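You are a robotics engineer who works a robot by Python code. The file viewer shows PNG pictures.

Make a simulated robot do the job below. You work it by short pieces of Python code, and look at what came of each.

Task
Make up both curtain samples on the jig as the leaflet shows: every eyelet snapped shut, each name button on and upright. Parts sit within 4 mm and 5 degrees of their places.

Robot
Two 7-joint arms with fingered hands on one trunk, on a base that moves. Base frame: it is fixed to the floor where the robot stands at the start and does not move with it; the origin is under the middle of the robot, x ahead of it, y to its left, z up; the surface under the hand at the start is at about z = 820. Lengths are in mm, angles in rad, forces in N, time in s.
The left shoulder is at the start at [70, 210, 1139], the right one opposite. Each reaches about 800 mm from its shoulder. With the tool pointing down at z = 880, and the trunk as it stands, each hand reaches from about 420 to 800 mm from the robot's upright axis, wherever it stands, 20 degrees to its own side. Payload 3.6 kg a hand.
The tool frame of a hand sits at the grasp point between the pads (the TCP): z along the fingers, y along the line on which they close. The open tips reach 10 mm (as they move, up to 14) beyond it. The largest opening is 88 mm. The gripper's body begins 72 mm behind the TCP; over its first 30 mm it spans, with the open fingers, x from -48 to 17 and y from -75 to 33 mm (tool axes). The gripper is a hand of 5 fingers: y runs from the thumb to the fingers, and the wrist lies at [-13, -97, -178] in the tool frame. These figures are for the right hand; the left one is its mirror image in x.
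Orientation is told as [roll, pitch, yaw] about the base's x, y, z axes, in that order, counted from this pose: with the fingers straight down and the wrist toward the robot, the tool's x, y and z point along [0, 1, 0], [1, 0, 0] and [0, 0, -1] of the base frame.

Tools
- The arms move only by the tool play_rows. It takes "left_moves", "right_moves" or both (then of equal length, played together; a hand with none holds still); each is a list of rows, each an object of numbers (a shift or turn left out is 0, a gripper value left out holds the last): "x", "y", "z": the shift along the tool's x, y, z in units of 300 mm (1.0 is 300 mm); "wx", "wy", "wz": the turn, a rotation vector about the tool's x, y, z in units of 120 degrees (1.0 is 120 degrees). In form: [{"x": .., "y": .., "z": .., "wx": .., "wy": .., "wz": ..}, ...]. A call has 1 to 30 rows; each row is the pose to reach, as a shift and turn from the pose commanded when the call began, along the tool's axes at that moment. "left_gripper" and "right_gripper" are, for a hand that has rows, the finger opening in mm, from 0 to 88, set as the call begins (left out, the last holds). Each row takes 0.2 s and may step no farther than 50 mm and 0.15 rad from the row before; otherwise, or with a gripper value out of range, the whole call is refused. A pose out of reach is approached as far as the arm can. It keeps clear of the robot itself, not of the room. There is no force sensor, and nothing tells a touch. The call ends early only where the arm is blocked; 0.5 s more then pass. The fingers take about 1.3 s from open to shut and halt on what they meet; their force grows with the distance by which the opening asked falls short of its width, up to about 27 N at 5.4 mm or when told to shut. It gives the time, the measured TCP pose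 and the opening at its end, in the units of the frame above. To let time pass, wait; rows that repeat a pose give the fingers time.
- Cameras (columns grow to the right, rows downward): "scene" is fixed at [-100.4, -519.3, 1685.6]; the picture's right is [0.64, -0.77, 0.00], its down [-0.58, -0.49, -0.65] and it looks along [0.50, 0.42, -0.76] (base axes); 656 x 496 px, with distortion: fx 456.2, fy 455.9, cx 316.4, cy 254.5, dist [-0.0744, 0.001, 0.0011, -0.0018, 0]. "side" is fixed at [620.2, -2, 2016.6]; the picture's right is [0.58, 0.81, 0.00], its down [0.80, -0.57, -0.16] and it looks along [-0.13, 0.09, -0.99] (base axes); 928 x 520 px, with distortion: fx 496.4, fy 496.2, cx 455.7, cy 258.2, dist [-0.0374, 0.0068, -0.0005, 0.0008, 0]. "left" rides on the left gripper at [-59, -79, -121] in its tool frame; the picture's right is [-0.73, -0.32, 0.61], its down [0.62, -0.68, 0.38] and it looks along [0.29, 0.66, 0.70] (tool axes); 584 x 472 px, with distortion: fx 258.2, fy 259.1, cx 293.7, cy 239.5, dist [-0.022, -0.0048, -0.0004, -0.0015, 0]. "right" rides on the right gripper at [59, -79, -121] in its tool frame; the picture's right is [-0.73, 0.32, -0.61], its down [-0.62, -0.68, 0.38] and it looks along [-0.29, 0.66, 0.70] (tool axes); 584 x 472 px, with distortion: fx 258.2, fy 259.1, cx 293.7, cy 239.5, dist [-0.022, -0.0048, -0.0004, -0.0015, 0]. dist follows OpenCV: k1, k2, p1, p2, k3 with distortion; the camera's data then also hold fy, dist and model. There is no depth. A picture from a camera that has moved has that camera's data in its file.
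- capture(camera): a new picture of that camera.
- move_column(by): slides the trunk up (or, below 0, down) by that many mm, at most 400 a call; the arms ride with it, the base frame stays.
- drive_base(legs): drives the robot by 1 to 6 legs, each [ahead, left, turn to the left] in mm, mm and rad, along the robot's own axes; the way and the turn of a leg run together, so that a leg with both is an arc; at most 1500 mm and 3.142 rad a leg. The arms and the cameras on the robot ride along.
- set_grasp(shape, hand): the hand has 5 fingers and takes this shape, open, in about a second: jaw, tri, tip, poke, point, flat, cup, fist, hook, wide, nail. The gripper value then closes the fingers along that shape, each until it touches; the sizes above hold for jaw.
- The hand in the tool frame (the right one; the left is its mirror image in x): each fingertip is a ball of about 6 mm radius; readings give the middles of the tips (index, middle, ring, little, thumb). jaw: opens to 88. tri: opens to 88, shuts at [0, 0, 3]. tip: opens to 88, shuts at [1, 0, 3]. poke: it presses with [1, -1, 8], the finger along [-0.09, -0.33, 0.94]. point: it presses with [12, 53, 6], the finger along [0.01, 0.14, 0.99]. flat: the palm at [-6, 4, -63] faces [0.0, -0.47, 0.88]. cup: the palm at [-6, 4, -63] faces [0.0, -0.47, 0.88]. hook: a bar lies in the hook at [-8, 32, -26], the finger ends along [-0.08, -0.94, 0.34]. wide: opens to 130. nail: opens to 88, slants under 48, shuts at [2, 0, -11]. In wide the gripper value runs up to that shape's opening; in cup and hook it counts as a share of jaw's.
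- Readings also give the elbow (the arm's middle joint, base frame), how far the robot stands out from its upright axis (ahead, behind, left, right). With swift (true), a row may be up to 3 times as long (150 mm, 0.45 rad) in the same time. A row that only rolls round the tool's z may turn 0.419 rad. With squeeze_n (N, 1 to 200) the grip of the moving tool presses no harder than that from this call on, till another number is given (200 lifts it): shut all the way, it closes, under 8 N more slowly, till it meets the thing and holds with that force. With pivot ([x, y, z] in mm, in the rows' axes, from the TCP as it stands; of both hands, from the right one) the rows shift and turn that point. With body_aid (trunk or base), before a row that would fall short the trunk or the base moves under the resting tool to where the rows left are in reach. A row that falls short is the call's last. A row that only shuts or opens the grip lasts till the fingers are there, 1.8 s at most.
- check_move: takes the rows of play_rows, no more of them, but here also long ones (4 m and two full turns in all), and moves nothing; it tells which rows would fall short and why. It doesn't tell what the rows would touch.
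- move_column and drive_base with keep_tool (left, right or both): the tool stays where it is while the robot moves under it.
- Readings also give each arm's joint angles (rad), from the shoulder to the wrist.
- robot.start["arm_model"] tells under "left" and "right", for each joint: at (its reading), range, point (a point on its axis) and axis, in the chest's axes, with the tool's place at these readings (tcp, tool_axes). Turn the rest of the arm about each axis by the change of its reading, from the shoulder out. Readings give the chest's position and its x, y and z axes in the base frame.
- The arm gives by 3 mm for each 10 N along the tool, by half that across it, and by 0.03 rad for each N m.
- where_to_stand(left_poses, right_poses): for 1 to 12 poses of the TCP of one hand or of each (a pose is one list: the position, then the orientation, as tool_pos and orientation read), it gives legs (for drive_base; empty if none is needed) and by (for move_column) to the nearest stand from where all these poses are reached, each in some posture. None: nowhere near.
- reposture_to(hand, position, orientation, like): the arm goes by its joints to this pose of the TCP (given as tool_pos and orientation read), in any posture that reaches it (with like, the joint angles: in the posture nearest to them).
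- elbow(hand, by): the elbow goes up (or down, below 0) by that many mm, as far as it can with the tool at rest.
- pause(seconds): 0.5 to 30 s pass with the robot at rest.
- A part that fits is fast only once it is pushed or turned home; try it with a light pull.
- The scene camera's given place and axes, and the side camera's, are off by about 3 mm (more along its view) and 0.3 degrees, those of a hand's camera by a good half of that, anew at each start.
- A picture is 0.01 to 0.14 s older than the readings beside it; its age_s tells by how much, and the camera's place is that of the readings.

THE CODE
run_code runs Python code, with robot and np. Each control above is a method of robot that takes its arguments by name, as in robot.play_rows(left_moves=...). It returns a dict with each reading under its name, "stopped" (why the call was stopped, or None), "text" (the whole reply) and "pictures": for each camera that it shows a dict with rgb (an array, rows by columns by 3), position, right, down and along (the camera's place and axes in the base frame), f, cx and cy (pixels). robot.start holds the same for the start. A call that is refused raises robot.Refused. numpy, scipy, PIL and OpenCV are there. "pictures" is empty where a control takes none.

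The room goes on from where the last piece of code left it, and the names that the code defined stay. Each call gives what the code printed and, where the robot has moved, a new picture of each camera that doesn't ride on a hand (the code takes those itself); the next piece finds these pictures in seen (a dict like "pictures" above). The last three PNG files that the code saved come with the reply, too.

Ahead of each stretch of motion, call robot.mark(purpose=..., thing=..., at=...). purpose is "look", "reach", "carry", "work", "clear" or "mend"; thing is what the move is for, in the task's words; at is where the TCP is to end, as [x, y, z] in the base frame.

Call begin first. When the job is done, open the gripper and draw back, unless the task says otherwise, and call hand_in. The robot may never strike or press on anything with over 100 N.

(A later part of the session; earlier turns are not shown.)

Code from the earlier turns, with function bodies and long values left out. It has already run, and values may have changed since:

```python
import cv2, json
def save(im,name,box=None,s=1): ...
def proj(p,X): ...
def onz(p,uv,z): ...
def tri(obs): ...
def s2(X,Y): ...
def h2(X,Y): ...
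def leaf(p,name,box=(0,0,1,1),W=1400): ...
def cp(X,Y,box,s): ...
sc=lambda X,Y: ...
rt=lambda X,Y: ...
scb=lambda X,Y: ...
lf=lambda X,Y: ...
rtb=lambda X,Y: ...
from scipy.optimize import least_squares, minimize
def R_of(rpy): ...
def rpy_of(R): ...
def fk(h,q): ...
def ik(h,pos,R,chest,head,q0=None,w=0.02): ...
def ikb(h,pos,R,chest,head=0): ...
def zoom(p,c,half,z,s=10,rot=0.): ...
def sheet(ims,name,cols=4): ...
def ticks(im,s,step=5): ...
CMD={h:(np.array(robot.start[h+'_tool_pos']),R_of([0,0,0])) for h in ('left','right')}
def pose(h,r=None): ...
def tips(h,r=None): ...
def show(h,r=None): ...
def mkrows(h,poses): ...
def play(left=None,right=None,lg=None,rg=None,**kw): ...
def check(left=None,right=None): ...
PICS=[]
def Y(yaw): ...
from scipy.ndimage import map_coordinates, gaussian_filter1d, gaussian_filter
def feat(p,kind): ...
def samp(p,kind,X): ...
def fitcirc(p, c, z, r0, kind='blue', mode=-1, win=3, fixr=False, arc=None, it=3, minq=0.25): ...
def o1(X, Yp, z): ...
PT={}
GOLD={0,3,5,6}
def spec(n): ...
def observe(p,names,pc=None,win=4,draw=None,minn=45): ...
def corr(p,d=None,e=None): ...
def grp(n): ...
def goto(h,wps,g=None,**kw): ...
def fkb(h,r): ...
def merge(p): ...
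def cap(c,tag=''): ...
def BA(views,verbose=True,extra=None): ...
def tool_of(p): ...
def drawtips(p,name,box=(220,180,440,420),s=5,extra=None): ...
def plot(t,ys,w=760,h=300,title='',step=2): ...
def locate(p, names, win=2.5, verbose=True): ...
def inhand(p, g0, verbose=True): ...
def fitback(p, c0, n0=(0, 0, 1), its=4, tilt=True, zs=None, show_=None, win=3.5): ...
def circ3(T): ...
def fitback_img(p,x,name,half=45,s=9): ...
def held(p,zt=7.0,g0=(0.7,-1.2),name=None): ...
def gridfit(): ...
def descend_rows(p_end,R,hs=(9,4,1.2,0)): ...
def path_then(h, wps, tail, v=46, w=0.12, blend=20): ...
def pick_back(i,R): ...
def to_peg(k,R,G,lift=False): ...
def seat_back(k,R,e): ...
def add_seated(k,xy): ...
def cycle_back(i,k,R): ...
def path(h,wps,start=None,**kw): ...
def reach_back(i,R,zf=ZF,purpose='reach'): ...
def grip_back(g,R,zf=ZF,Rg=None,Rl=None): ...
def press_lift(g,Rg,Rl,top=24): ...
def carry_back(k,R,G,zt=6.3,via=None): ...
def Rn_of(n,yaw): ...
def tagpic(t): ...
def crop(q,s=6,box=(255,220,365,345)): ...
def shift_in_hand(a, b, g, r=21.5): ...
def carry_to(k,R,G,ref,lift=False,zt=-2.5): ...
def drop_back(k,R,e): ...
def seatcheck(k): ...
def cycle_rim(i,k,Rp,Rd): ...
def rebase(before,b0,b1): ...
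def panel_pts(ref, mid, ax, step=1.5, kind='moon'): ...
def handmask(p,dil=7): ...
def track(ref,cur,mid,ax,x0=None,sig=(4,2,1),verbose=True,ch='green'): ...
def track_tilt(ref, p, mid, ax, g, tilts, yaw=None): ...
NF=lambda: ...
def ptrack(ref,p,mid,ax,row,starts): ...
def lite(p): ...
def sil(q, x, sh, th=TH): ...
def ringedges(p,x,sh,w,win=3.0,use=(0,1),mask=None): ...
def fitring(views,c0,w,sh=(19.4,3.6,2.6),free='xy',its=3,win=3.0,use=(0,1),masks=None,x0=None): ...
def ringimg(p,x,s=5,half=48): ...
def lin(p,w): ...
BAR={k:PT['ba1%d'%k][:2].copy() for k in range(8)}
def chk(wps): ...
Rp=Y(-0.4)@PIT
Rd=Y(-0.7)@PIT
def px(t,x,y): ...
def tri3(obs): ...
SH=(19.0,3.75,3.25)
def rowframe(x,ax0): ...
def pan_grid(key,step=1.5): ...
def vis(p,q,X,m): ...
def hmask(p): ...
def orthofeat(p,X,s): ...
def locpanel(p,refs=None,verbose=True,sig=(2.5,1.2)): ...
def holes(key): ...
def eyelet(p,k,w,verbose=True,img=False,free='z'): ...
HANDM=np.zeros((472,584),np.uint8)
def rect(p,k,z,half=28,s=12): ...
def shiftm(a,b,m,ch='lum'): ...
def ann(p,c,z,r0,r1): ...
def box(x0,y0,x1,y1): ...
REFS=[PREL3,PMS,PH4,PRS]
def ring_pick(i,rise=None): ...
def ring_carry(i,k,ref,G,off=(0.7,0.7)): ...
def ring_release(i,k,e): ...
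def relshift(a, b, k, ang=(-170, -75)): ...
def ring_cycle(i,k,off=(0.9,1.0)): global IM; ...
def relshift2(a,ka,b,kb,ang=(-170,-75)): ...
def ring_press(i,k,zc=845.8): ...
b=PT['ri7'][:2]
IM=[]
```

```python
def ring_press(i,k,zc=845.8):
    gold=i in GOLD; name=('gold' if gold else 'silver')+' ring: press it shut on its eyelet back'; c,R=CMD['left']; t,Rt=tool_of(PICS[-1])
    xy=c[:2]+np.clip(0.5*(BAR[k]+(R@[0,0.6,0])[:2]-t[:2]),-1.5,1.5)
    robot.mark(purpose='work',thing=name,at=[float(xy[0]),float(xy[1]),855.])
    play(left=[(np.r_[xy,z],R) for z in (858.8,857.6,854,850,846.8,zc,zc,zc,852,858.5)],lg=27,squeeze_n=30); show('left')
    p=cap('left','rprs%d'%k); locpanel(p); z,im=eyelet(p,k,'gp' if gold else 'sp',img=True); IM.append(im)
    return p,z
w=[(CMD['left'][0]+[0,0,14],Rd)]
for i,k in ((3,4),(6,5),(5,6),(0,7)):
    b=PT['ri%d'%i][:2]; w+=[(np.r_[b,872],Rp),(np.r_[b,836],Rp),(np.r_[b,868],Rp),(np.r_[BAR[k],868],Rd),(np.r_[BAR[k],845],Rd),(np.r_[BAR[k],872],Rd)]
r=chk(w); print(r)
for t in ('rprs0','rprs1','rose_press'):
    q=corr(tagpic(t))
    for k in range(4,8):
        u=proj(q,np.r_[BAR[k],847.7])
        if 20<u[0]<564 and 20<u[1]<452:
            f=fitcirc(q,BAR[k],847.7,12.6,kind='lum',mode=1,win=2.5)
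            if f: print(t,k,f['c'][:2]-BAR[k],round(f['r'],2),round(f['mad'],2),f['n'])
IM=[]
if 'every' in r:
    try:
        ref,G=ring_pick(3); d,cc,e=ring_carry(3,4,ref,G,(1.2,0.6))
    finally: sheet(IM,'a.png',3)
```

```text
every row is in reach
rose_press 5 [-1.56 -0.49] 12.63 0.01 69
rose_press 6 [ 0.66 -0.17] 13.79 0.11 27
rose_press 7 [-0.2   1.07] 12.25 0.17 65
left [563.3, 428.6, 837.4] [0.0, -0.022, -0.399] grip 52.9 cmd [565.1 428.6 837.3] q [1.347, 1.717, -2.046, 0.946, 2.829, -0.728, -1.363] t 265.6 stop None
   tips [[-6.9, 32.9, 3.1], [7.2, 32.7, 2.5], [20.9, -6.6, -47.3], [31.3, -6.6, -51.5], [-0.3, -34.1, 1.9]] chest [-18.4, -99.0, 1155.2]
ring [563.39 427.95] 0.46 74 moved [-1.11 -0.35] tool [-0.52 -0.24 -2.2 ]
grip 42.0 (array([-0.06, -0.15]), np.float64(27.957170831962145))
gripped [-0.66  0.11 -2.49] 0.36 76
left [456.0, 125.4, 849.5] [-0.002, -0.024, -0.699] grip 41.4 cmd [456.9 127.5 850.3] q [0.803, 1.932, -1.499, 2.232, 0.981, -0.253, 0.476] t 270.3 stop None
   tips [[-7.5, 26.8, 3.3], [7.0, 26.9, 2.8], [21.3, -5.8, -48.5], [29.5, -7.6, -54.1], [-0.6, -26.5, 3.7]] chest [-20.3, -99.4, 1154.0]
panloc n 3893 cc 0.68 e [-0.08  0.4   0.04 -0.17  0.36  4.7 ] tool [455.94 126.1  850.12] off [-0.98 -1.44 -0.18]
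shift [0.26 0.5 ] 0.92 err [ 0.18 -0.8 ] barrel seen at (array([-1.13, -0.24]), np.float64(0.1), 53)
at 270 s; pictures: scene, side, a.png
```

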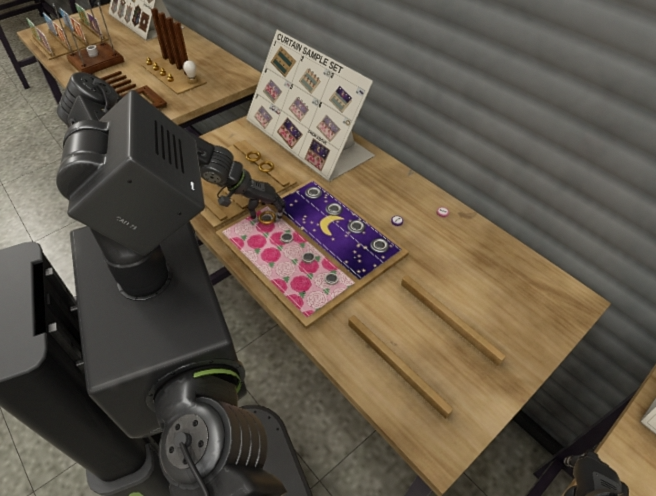

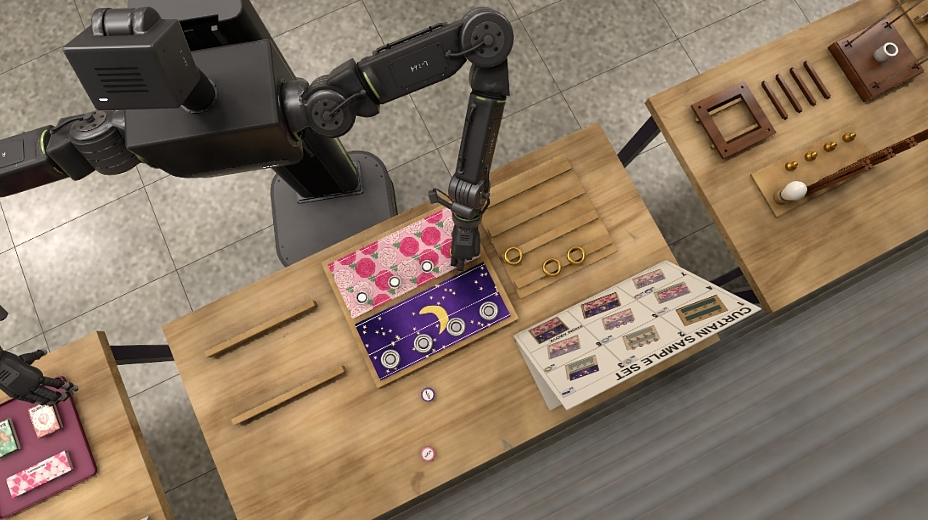

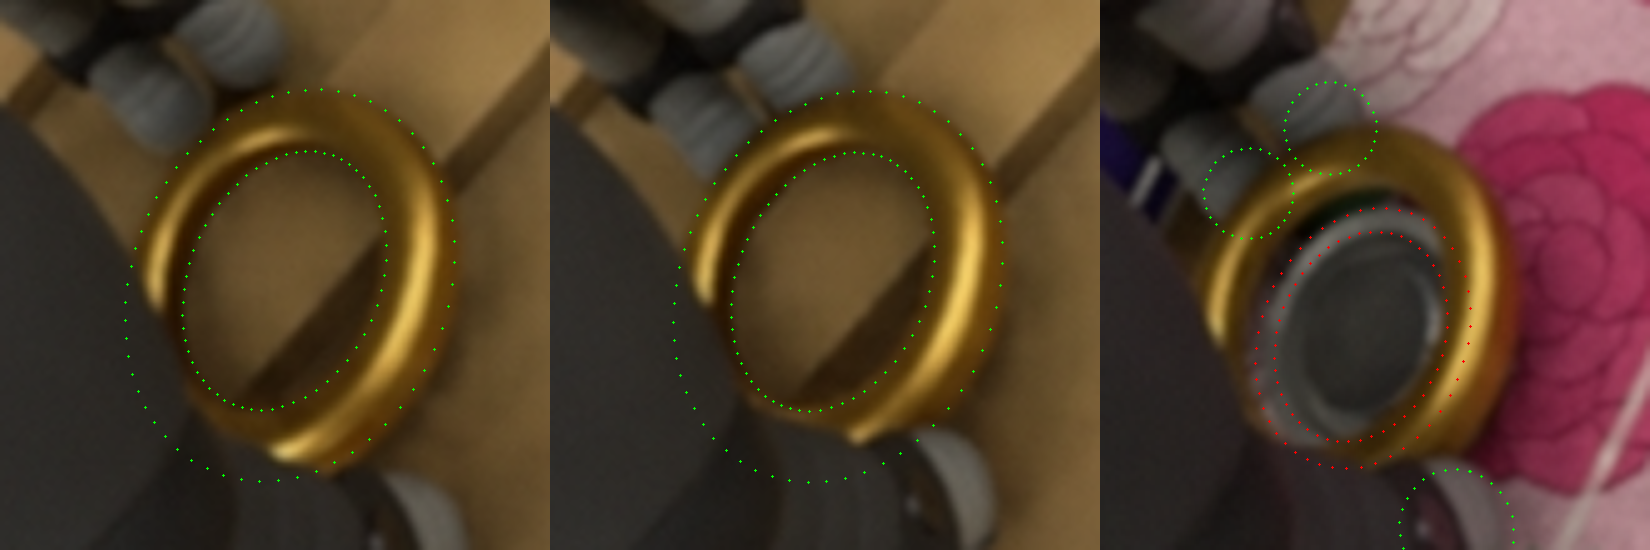

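```python
IM=[]
try:
    db=np.array([-1.13,-0.24]); BAR[4]=BAR[4]+db; e=e-db
    p,z=ring_release(3,4,e)
    if not 842.5<z<846.5: raise SystemExit('ring high?')
    p2,z=ring_press(3,4); REFS.insert(0,p2)
    o_=relshift(p,p2,4); print('snap shift',o_[1][0]-o_[0][0],o_[0][1],o_[1][1]); print('vs snapped',relshift2(tagpic('rprs2'),2,p,4),relshift2(tagpic('rprs2'),2,p2,4))
finally: sheet(IM,'a.png',3)
```

```text
open 53.9
panloc n 4036 cc 0.69 e [ 0.11 -0.14 -1.01  1.47  1.82  1.72] tool [455.37 126.44 857.61] off [-0.89 -1.39 -0.89]
barrel [454.29 126.88] r 12.75 mad 0.05 n 50 d [-0.11  0.25] | ring z 845.00 sideways 0.00 mad 9.00 n 0
left [455.1, 126.2, 857.6] [-0.003, -0.023, -0.698] grip 25.6 cmd [456.  127.7 858.5] q [0.771, 1.955, -1.461, 2.246, 1.019, -0.25, 0.454] t 275.8 stop None
   tips [[-7.7, 18.5, 4.4], [6.9, 19.1, 2.8], [20.9, -5.5, -46.9], [31.3, -7.1, -52.4], [0.0, -20.3, 3.1]] chest [-20.2, -99.4, 1153.9]
panloc n 4300 cc 0.69 e [-1.26  0.87 -0.45  0.57 -0.73  4.3 ] tool [453.48 127.23 857.76] off [-2.53 -0.5  -0.74]
barrel [454.87 126.5 ] r 12.82 mad 0.07 n 41 d [ 0.48 -0.13] | ring z 845.00 sideways 0.00 mad 9.00 n 0
snap shift [-2.6  1.6] 0.415 0.023
vs snapped (array([-6.74,  0.25]), np.float64(0.736), np.float64(0.2)) (array([ 1.31, -0.5 ]), np.float64(0.532), np.float64(0.134))
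at 276 s; pictures: scene, side, a.png
```

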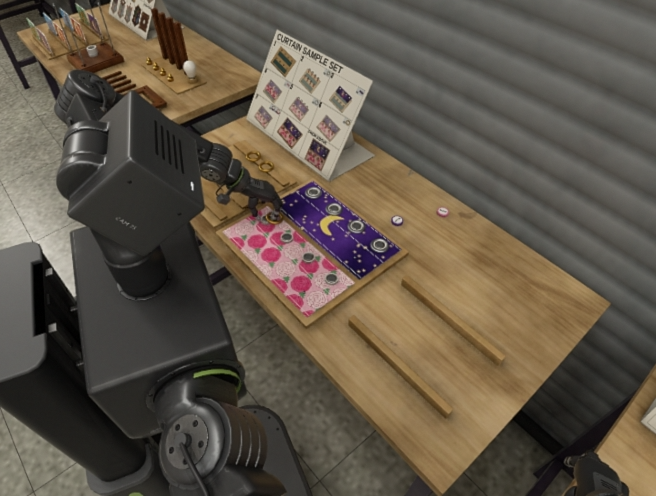

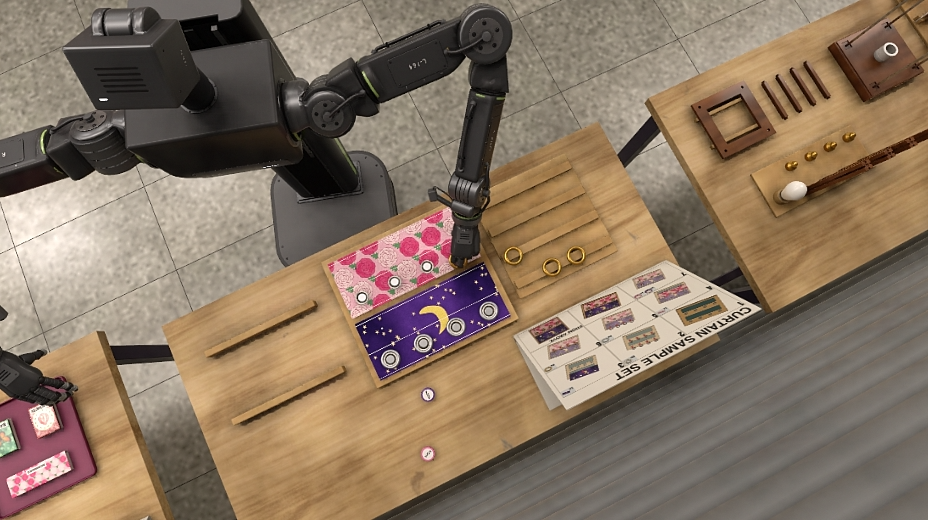

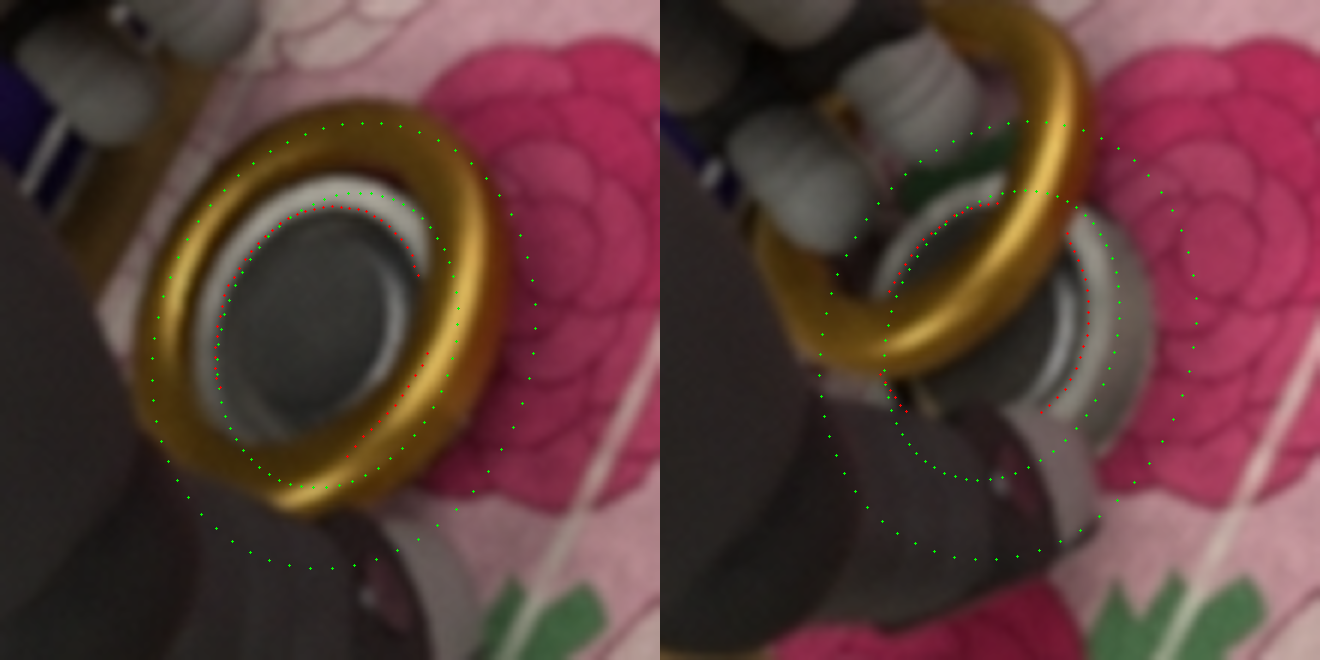

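```python
REFS.remove(p2) if False else None
REFS=[q for q in REFS if q is not p2]
pz=cap('left','astray4'); locpanel(pz); t,Rt=tool_of(pz)
save(pz['rgb'],'a.png',(220,170,400,350),6)
sc=cap('scene','s_astray'); sd=cap('side','d_astray')
sheet([cv2.resize(sc['rgb'][190:240,240:300],None,fx=12,fy=12,interpolation=cv2.INTER_CUBIC),cv2.resize(sd['rgb'][230:280,435:495],None,fx=12,fy=12,interpolation=cv2.INTER_CUBIC)],'b.png')
def lin(p,w):
    key='L3'+w
    if key not in p:
        a=cv2.GaussianBlur(p['rgb'].astype(np.float32),(0,0),0.6)+4; r,g,b=a[...,0],a[...,1],a[...,2]
        p[key]={'sw':200*b/(r+b),'gw':-200*b/(r+b),'sp':200*g/(g+b),'gp':200*g/(g+b)}[w]
    return p[key]
def fitring_pose(p,c0,t0,w='gp',mask=None,free='xyt',its=5):
    x=np.r_[c0,t0]
    for win in (7,5,3):
        y,m,n=fitring([p],x[:3],w,sh=SH,free=free,win=win,its=2,masks=[mask],x0=x); x=y[:5]
    return y,m,n
mk=HANDM.copy()
for j in (0,1,4):
    X=t+Rt@pz['tips'][j]+[0,0,3]; q=lite(pz); u=proj(q,X); cv2.circle(mk,tuple(int(v) for v in u),int(8*q['f']/((X-q['position'])@q['along'])),1,-1)
ims=[]
for z in (847,848.5,850):
    c0=onz(corr(pz),np.array([288,256.]),z)
    y,m,n=fitring_pose(pz,c0,[0,0],mask=mk>0); print(z,y[:5],round(m,2),n,'from barrel',y[:2]-BAR[4],'tool',Rt.T@(y[:3]-t)); ims.append(ringimg(pz,y,5,55))
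y,m,n=fitring_pose(p,np.r_[BAR[4],849],[0,0],mask=HANDM>0); print('before',y[:5],m,n,y[:2]-BAR[4]); ims.append(ringimg(p,y,5,55))
sheet(ims,'c.png')
```

```text
panloc n 4357 cc 0.69 e [-1.28  0.88 -0.42  0.69 -0.83  4.42] tool [453.46 127.24 857.79] off [-2.54 -0.49 -0.71]
847 [485.11 106.49 847.    -0.04   0.32] 0.19 27 from barrel [ 30.71 -20.14] tool [ 4.26 37.35 11.62]
848.5 [485.37 106.71 848.5   -0.03   0.21] 0.23 24 from barrel [ 30.97 -19.92] tool [ 4.6  37.44 10.12]
850 [482.31 107.5  850.    -0.03   0.32] 0.2 26 from barrel [ 27.92 -19.13] tool [ 3.25 34.63  8.56]
before [455.75 125.08 849.     0.17   0.06] 0.505666855274509 87 [ 1.35 -1.55]
at 276 s; pictures: a.png, b.png
```

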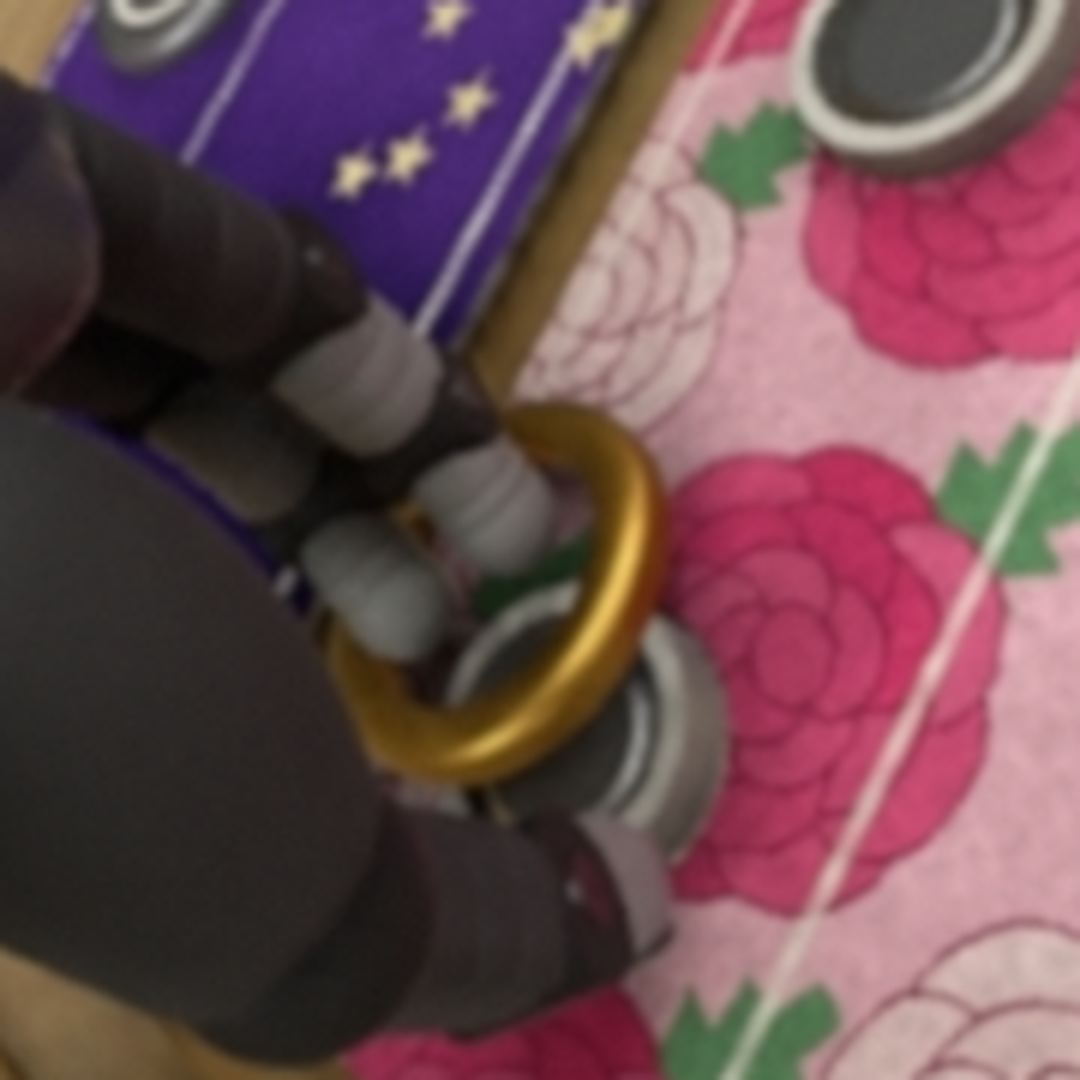

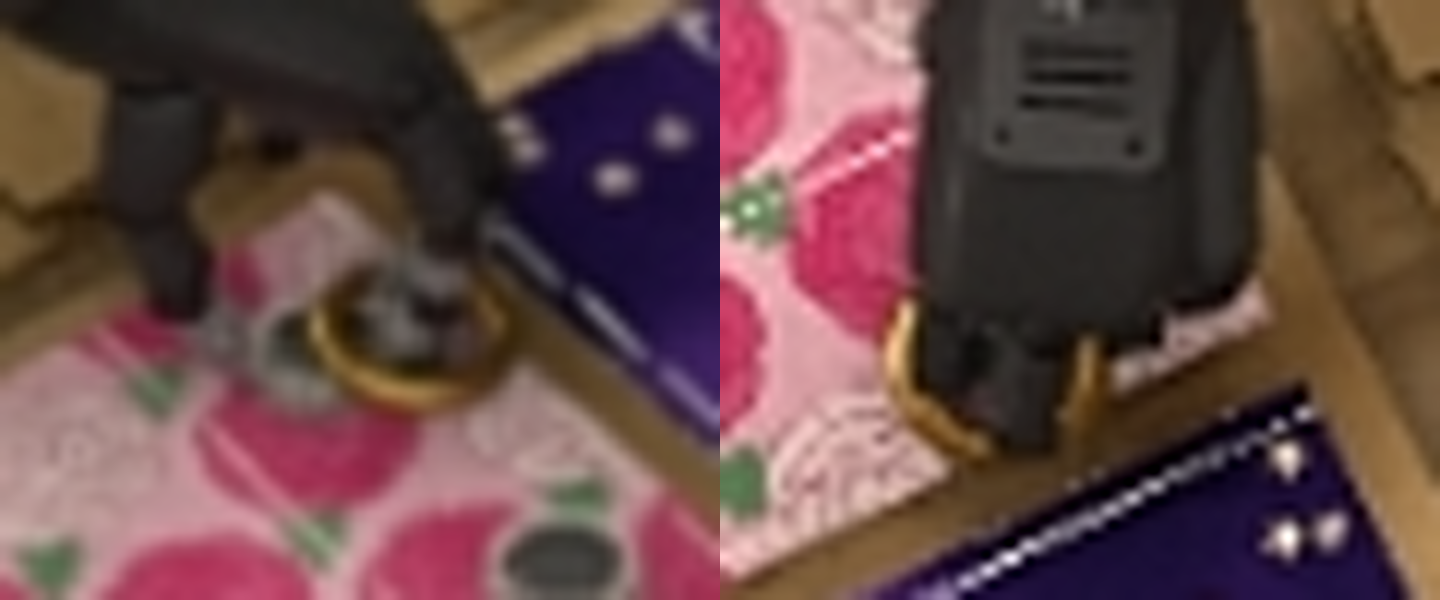

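```python
res=[]
for z in (846,849,852,855):
    c0=onz(corr(pz),np.array([302.8,269.2]),z)
    for t0 in ([0.15,0.2],[0,0],[0.25,0.3]):
        y,m,n=fitring_pose(pz,c0,t0,mask=mk>0); res.append((m,n,y)); print(z,t0,y[:5],round(m,2),n,'from barrel',y[:2]-BAR[4],'tool',Rt.T@(y[:3]-t))
ims=[]
for j in (0,3,6,9):
    y=res[j][2]; ims.append(ringimg(pz,y,4,55))
for cam in (sc,sd):
    for j in (0,3,6,9): ims.append(ringimg(cam,res[j][2],11,20))
sheet(ims,'a.png')
```

```text
846 [0.15, 0.2] [471.65 112.97 846.     0.1    0.12] 0.41 82 from barrel [ 17.25 -13.66] tool [ 0.66 22.84 12.3 ]
846 [0, 0] [471.63 112.99 846.     0.1    0.12] 0.41 82 from barrel [ 17.23 -13.64] tool [ 0.66 22.81 12.3 ]
846 [0.25, 0.3] [471.64 112.98 846.     0.1    0.12] 0.41 82 from barrel [ 17.24 -13.65] tool [ 0.66 22.83 12.3 ]
849 [0.15, 0.2] [468.95 113.32 849.     0.1    0.15] 0.35 82 from barrel [ 14.55 -13.3 ] tool [-0.8  20.6   9.26]
849 [0, 0] [468.92 113.34 849.     0.1    0.15] 0.4 82 from barrel [ 14.53 -13.29] tool [-0.8  20.57  9.26]
849 [0.25, 0.3] [469.86 113.93 849.     0.15   0.08] 0.36 72 from barrel [ 15.46 -12.7 ] tool [ 0.24 20.91  9.26]
852 [0.15, 0.2] [465.95 114.19 852.     0.12   0.19] 0.46 71 from barrel [ 11.55 -12.44] tool [-2.06 17.81  6.19]
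852 [0, 0] [466.11 114.17 852.     0.12   0.18] 0.45 72 from barrel [ 11.71 -12.46] tool [-1.97 17.94  6.2 ]
852 [0.25, 0.3] [467.61 114.83 852.     0.17   0.08] 0.32 61 from barrel [ 13.21 -11.8 ] tool [-0.51 18.68  6.21]
855 [0.15, 0.2] [462.85 115.32 855.     0.09   0.23] 0.42 62 from barrel [  8.45 -11.31] tool [-3.17 14.77  3.13]
855 [0, 0] [462.83 115.33 855.     0.09   0.23] 0.43 62 from barrel [  8.43 -11.3 ] tool [-3.18 14.75  3.13]
855 [0.25, 0.3] [462.84 115.33 855.     0.09   0.22] 0.43 62 from barrel [  8.45 -11.3 ] tool [-3.17 14.76  3.13]
at 276 s; pictures: a.png
```

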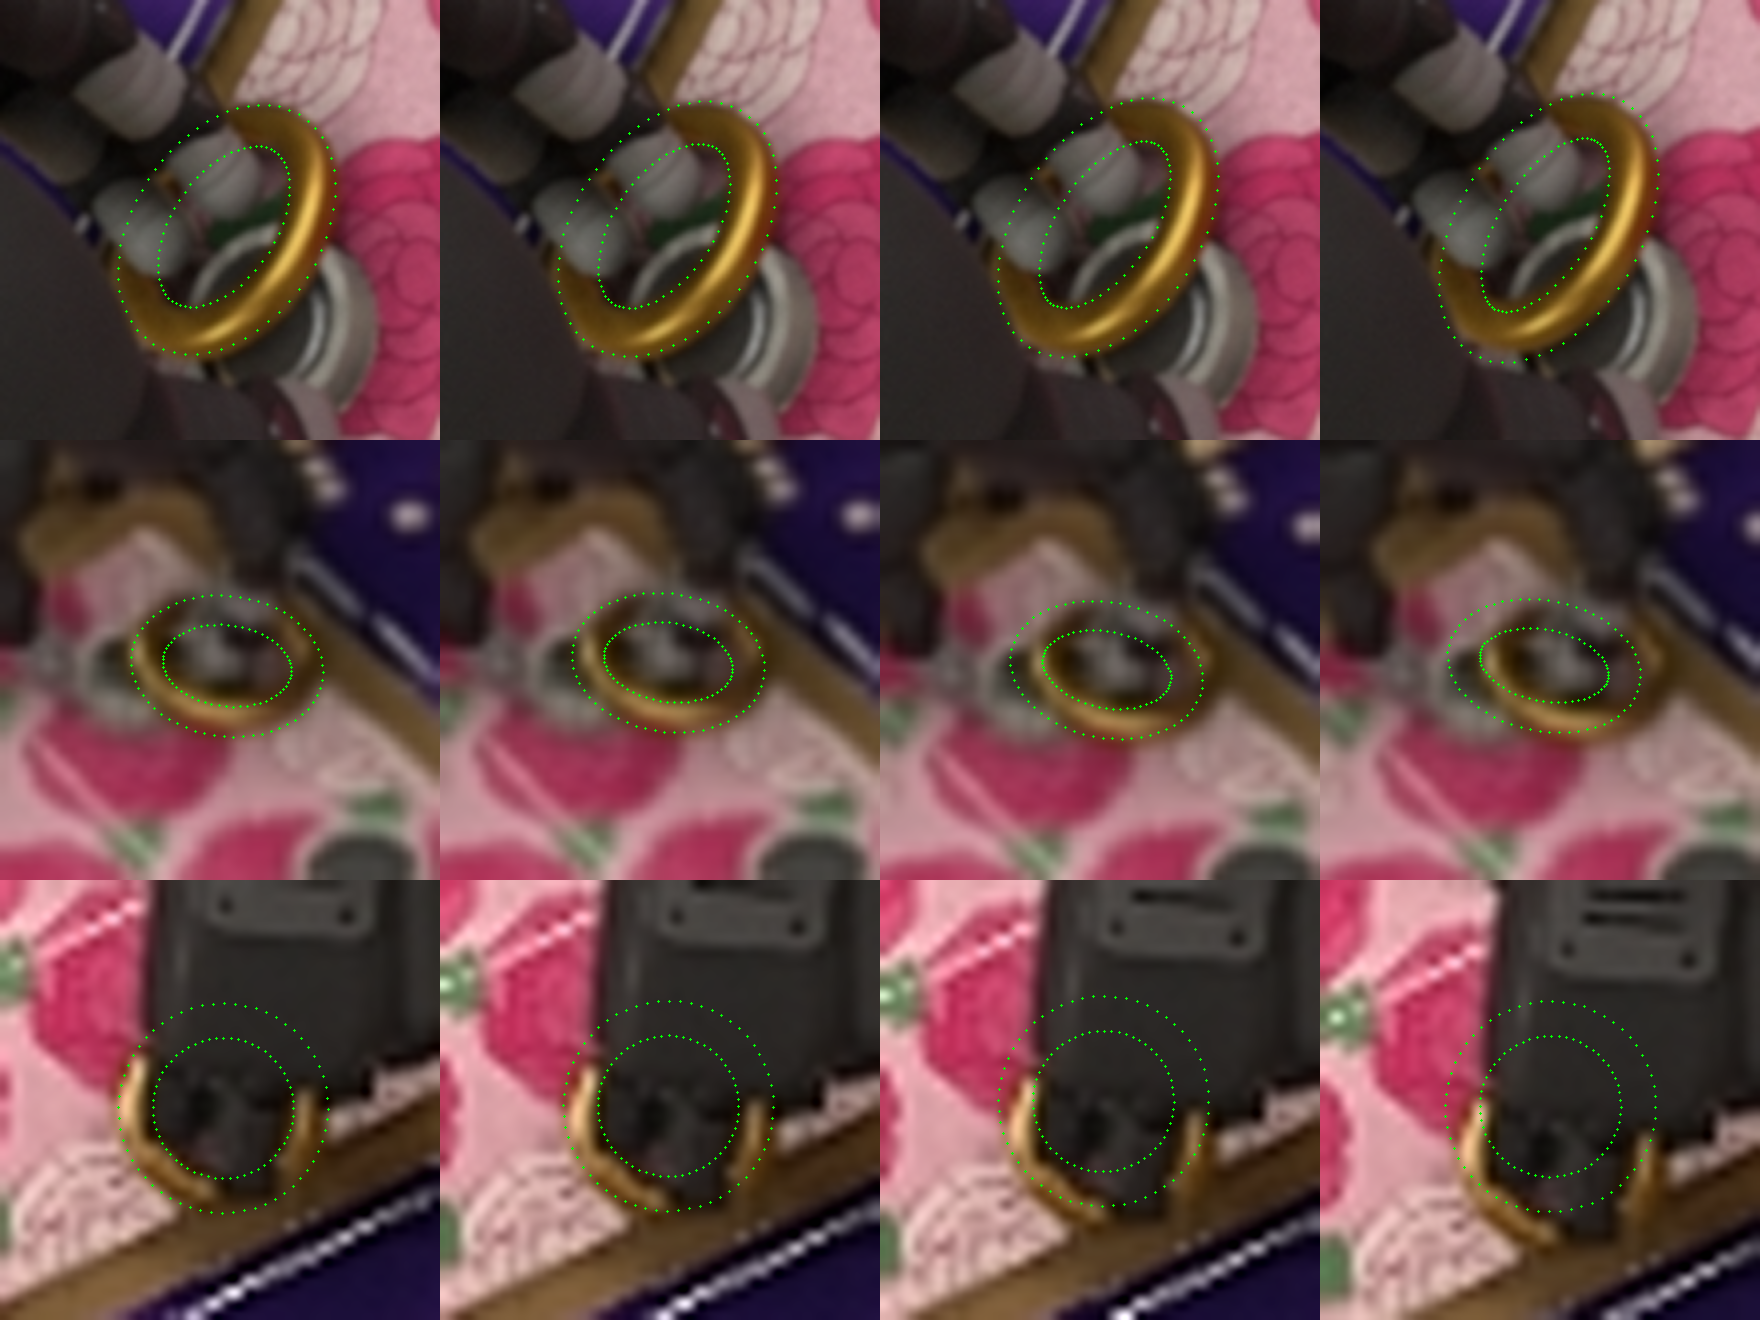

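```python
c,R=CMD['left']; ey=(R@[0,1,0])*[1,1,0]; ex=(R@[1,0,0])*[1,1,0]
c1=np.r_[c[:2],855.9]
robot.mark(purpose='mend',thing='gold ring: draw it back over its eyelet back',at=[float(v) for v in c1-24.5*ey])
play(left=[(c1-d*ey,R) for d in (0,3,8,13,17.5,21,23.3,24.5)]); show('left')
p=cap('left','drawn4'); locpanel(p); t,Rt=tool_of(p)
def fingermask(p):
    m=HANDM.copy(); t,Rt=tool_of(p); q=lite(p)
    for j in (0,1,4):
        X=t+Rt@p['tips'][j]+[0,0,3]; u=proj(q,X); cv2.circle(m,tuple(int(v) for v in u),int(8*q['f']/((X-q['position'])@q['along'])),1,-1)
    return m>0
ims=[]
for z in (844.5,848):
    y,m,n=fitring_pose(p,np.r_[BAR[4]+1.5*ey[:2],z],[0.1,0.1] if z>846 else [0,0],mask=fingermask(p)); print(z,y[:5],round(m,2),n,'from barrel',y[:2]-BAR[4]); ims.append(ringimg(p,y,6,55))
sheet(ims,'a.png')
```

```text
left [436.5, 142.1, 856.0] [-0.003, -0.023, -0.698] grip 27.1 cmd [437.3 143.5 855.9] q [0.763, 2.018, -1.52, 2.271, 0.986, -0.178, 0.449] t 277.9 stop None
   tips [[-7.7, 18.5, 4.4], [6.9, 19.1, 2.8], [20.9, -5.5, -46.9], [31.3, -7.1, -52.4], [0.8, -21.2, 2.3]] chest [-20.2, -99.2, 1154.0]
panloc n 4545 cc 0.65 e [-0.84  0.55 -1.01  0.41  0.51  3.96] tool [435.64 142.66 855.29] off [-1.63 -0.84 -0.61]
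844.5 [457.46 124.74 844.5    0.1    0.09] 0.32 73 from barrel [ 3.06 -1.89]
848 [455.49 125.38 848.     0.12   0.04] 0.32 62 from barrel [ 1.09 -1.25]
at 278 s; pictures: scene, side, a.png
```

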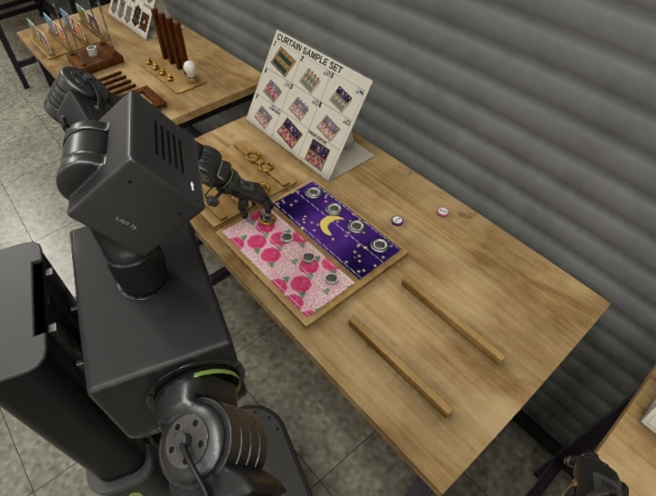

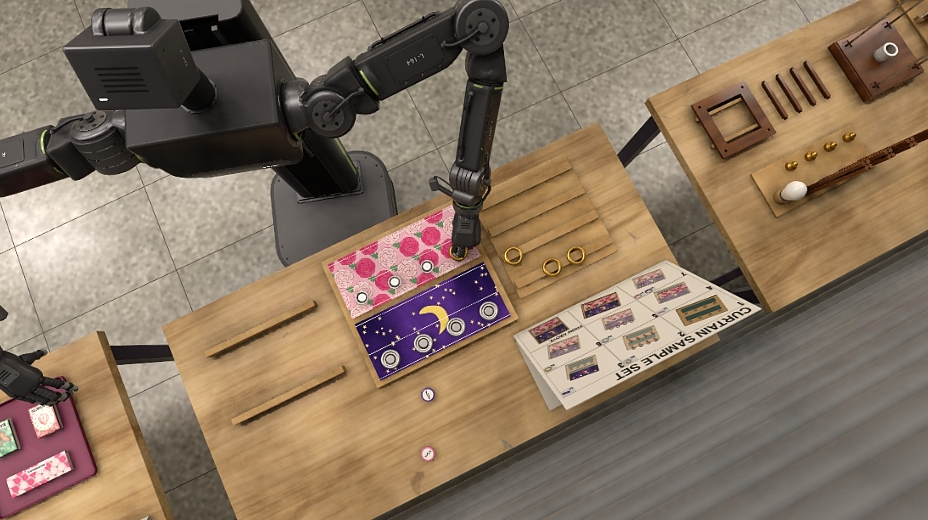

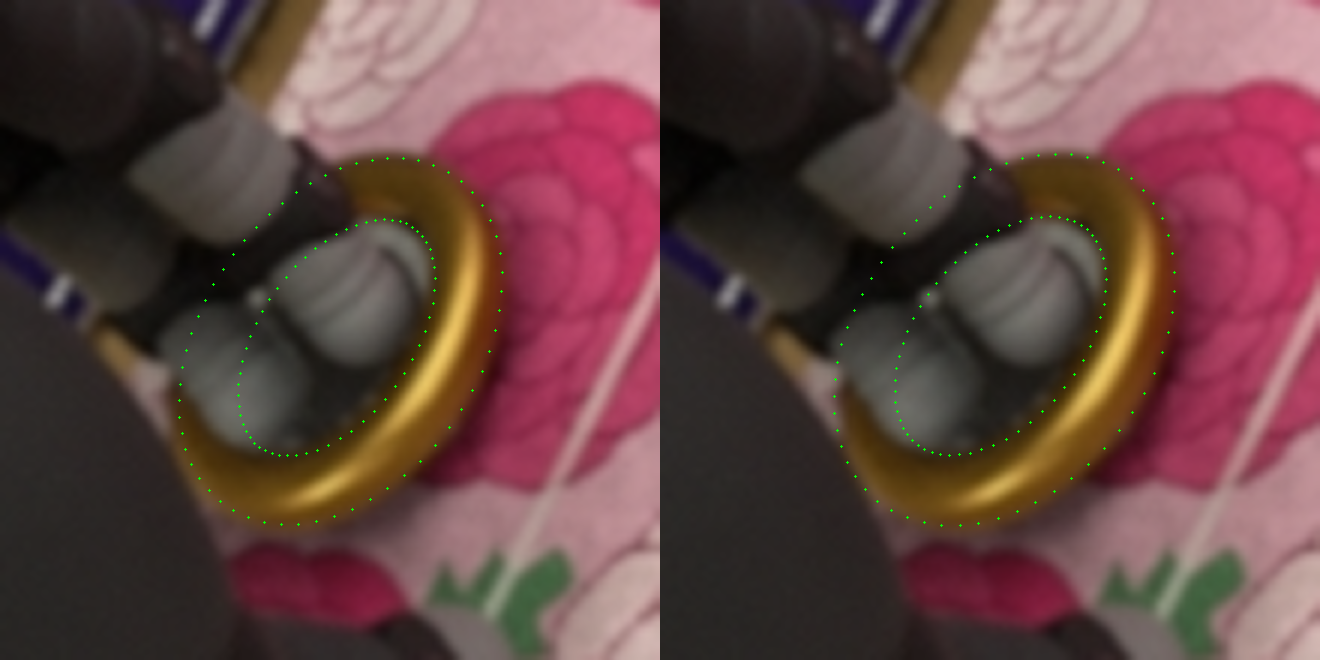

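```python
c,R=CMD['left']
play(left=[(c-d*ey-[0,0,h],R) for d,h in ((1.3,0.2),(2.6,0.4))]); show('left')
p=cap('left','drawn4b'); locpanel(p); t,Rt=tool_of(p)
ims=[]
for z in (844.5,848):
    y,m,n=fitring_pose(p,np.r_[BAR[4]+0.5*ey[:2],z],[0.1,0.1] if z>846 else [0,0],mask=fingermask(p)); print(z,y[:5],round(m,2),n,'from barrel',y[:2]-BAR[4]); ims.append(ringimg(p,y,6,55))
sheet(ims,'a.png')
```

```text
left [435.0, 144.2, 855.7] [-0.003, -0.023, -0.698] grip 27.1 cmd [435.3 145.2 855.5] q [0.756, 2.021, -1.522, 2.269, 0.988, -0.169, 0.445] t 278.5 stop None
   tips [[-7.7, 18.5, 4.4], [6.9, 19.1, 2.8], [20.9, -5.5, -46.9], [31.3, -7.1, -52.4], [0.8, -21.2, 2.3]] chest [-20.2, -99.2, 1154.0]
panloc n 4544 cc 0.64 e [ 0.38 -0.42 -0.97  0.19  0.48  3.19] tool [434.94 143.92 855.35] off [-0.35 -1.26 -0.15]
844.5 [453.55 127.31 844.5    0.01   0.05] 0.3 74 from barrel [-0.85  0.68]
848 [451.72 128.25 848.     0.08  -0.02] 0.28 68 from barrel [-2.68  1.62]
at 278 s; pictures: scene, side, a.png
```

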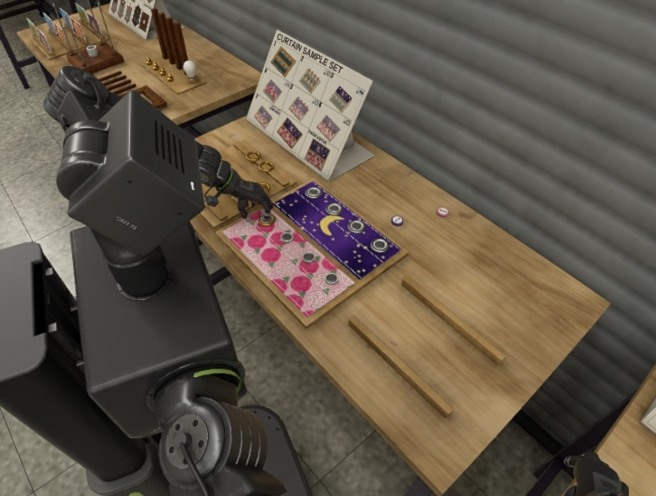

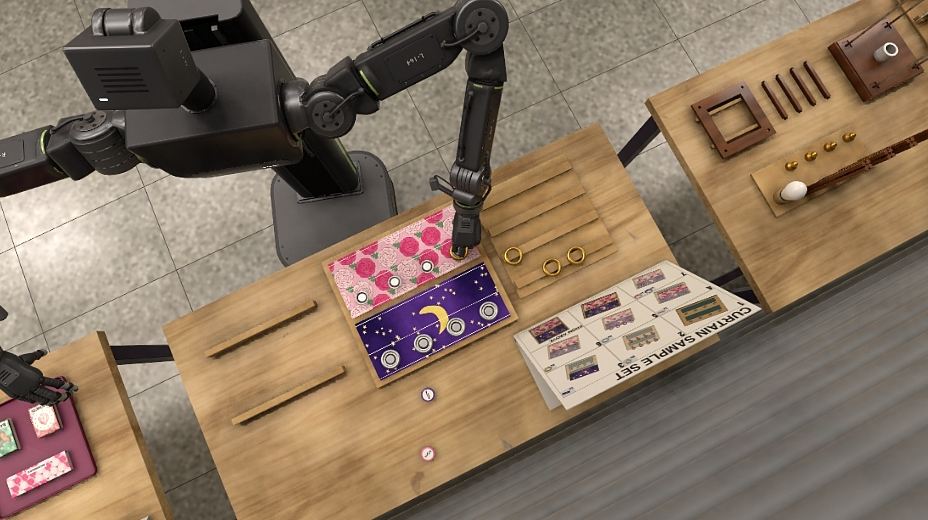

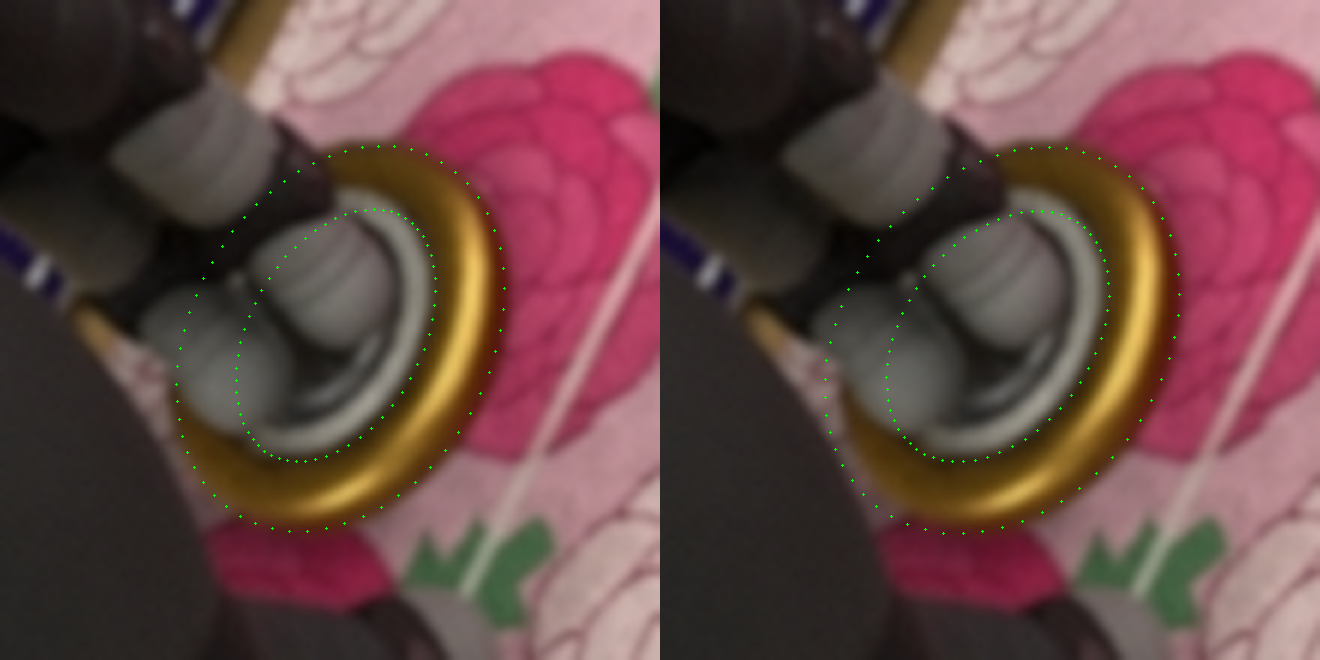

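```python
c,R=CMD['left']; xy=BAR[4]+0.6*ey[:2]+[1.3,0.5]; zc=845.8
robot.mark(purpose='work',thing='gold ring: press it shut on its eyelet back',at=[float(xy[0]),float(xy[1]),855.])
play(left=[(np.r_[c[:2]+(xy-c[:2])*f,z],R) for f,z in ((0.1,859.5),(0.55,861),(0.92,860),(1,858),(1,854),(1,850),(1,846.8),(1,zc),(1,zc),(1,zc),(1,852),(1,858.5))]); show('left')
p2=cap('left','rprs4'); locpanel(p2)
def eyelet(p,k,w,verbose=True,img=False):
    q=corr(p); f=fitcirc(q,BAR[k],847.7,12.6,kind='lum',mode=1,win=2.2)
    if f is None: print('no barrel'); return (999,crop(p,5)) if img else 999
    m=fingermask(p)
    y,mad,n=fitring([p],np.r_[f['c'][:2],845.0],w,sh=SH,free='xy',use=(0,),masks=[m],win=2.5)
    d=y[:3]-q['position']; h=d[:2]/np.linalg.norm(d[:2]); off=y[:2]-f['c'][:2]
    z=845.0-(off@h)*d[2]/np.linalg.norm(d[:2]); side=h[0]*off[1]-h[1]*off[0]
    if verbose: print('barrel',f['c'][:2],'r %.2f mad %.2f n %d'%(f['r'],f['mad'],f['n']),'d',f['c'][:2]-BAR[k],'| ring z %.2f sideways %.2f mad %.2f n %d'%(z,side,mad,n))
    if n<16 or mad>0.7: z=999     # a failed fit is no pass
    if img: return z,ringimg(p,y,6,55)
    return z
z,im=eyelet(p2,4,'gp',img=True); print('vs snapped',relshift2(tagpic('rprs2'),2,p2,4))
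sheet([im,rect(p2,4,847.7,s=11),rect(tagpic('rprs2'),2,847.7,s=11)],'a.png')
```

```text
left [455.5, 125.1, 858.6] [-0.003, -0.023, -0.698] grip 24.7 cmd [456.2 126.7 858.5] q [0.756, 1.955, -1.443, 2.25, 1.004, -0.25, 0.475] t 281.4 stop None
   tips [[-7.2, 20.4, 4.0], [7.2, 20.6, 4.3], [20.9, -5.5, -46.9], [31.3, -7.1, -52.4], [-3.1, -17.6, 3.0]] chest [-20.1, -99.5, 1153.8]
panloc n 4348 cc 0.70 e [-0.65  0.27 -0.1   1.17 -0.61  3.42] tool [454.39 125.62 858.47] off [-1.76 -1.12 -0.03]
barrel [455.06 126.53] r 12.81 mad 0.08 n 45 d [ 0.67 -0.09] | ring z 844.55 sideways 0.27 mad 0.28 n 34
vs snapped (array([0.1 , 0.29]), np.float64(0.975), np.float64(0.963))
at 281 s; pictures: scene, side, a.png
```

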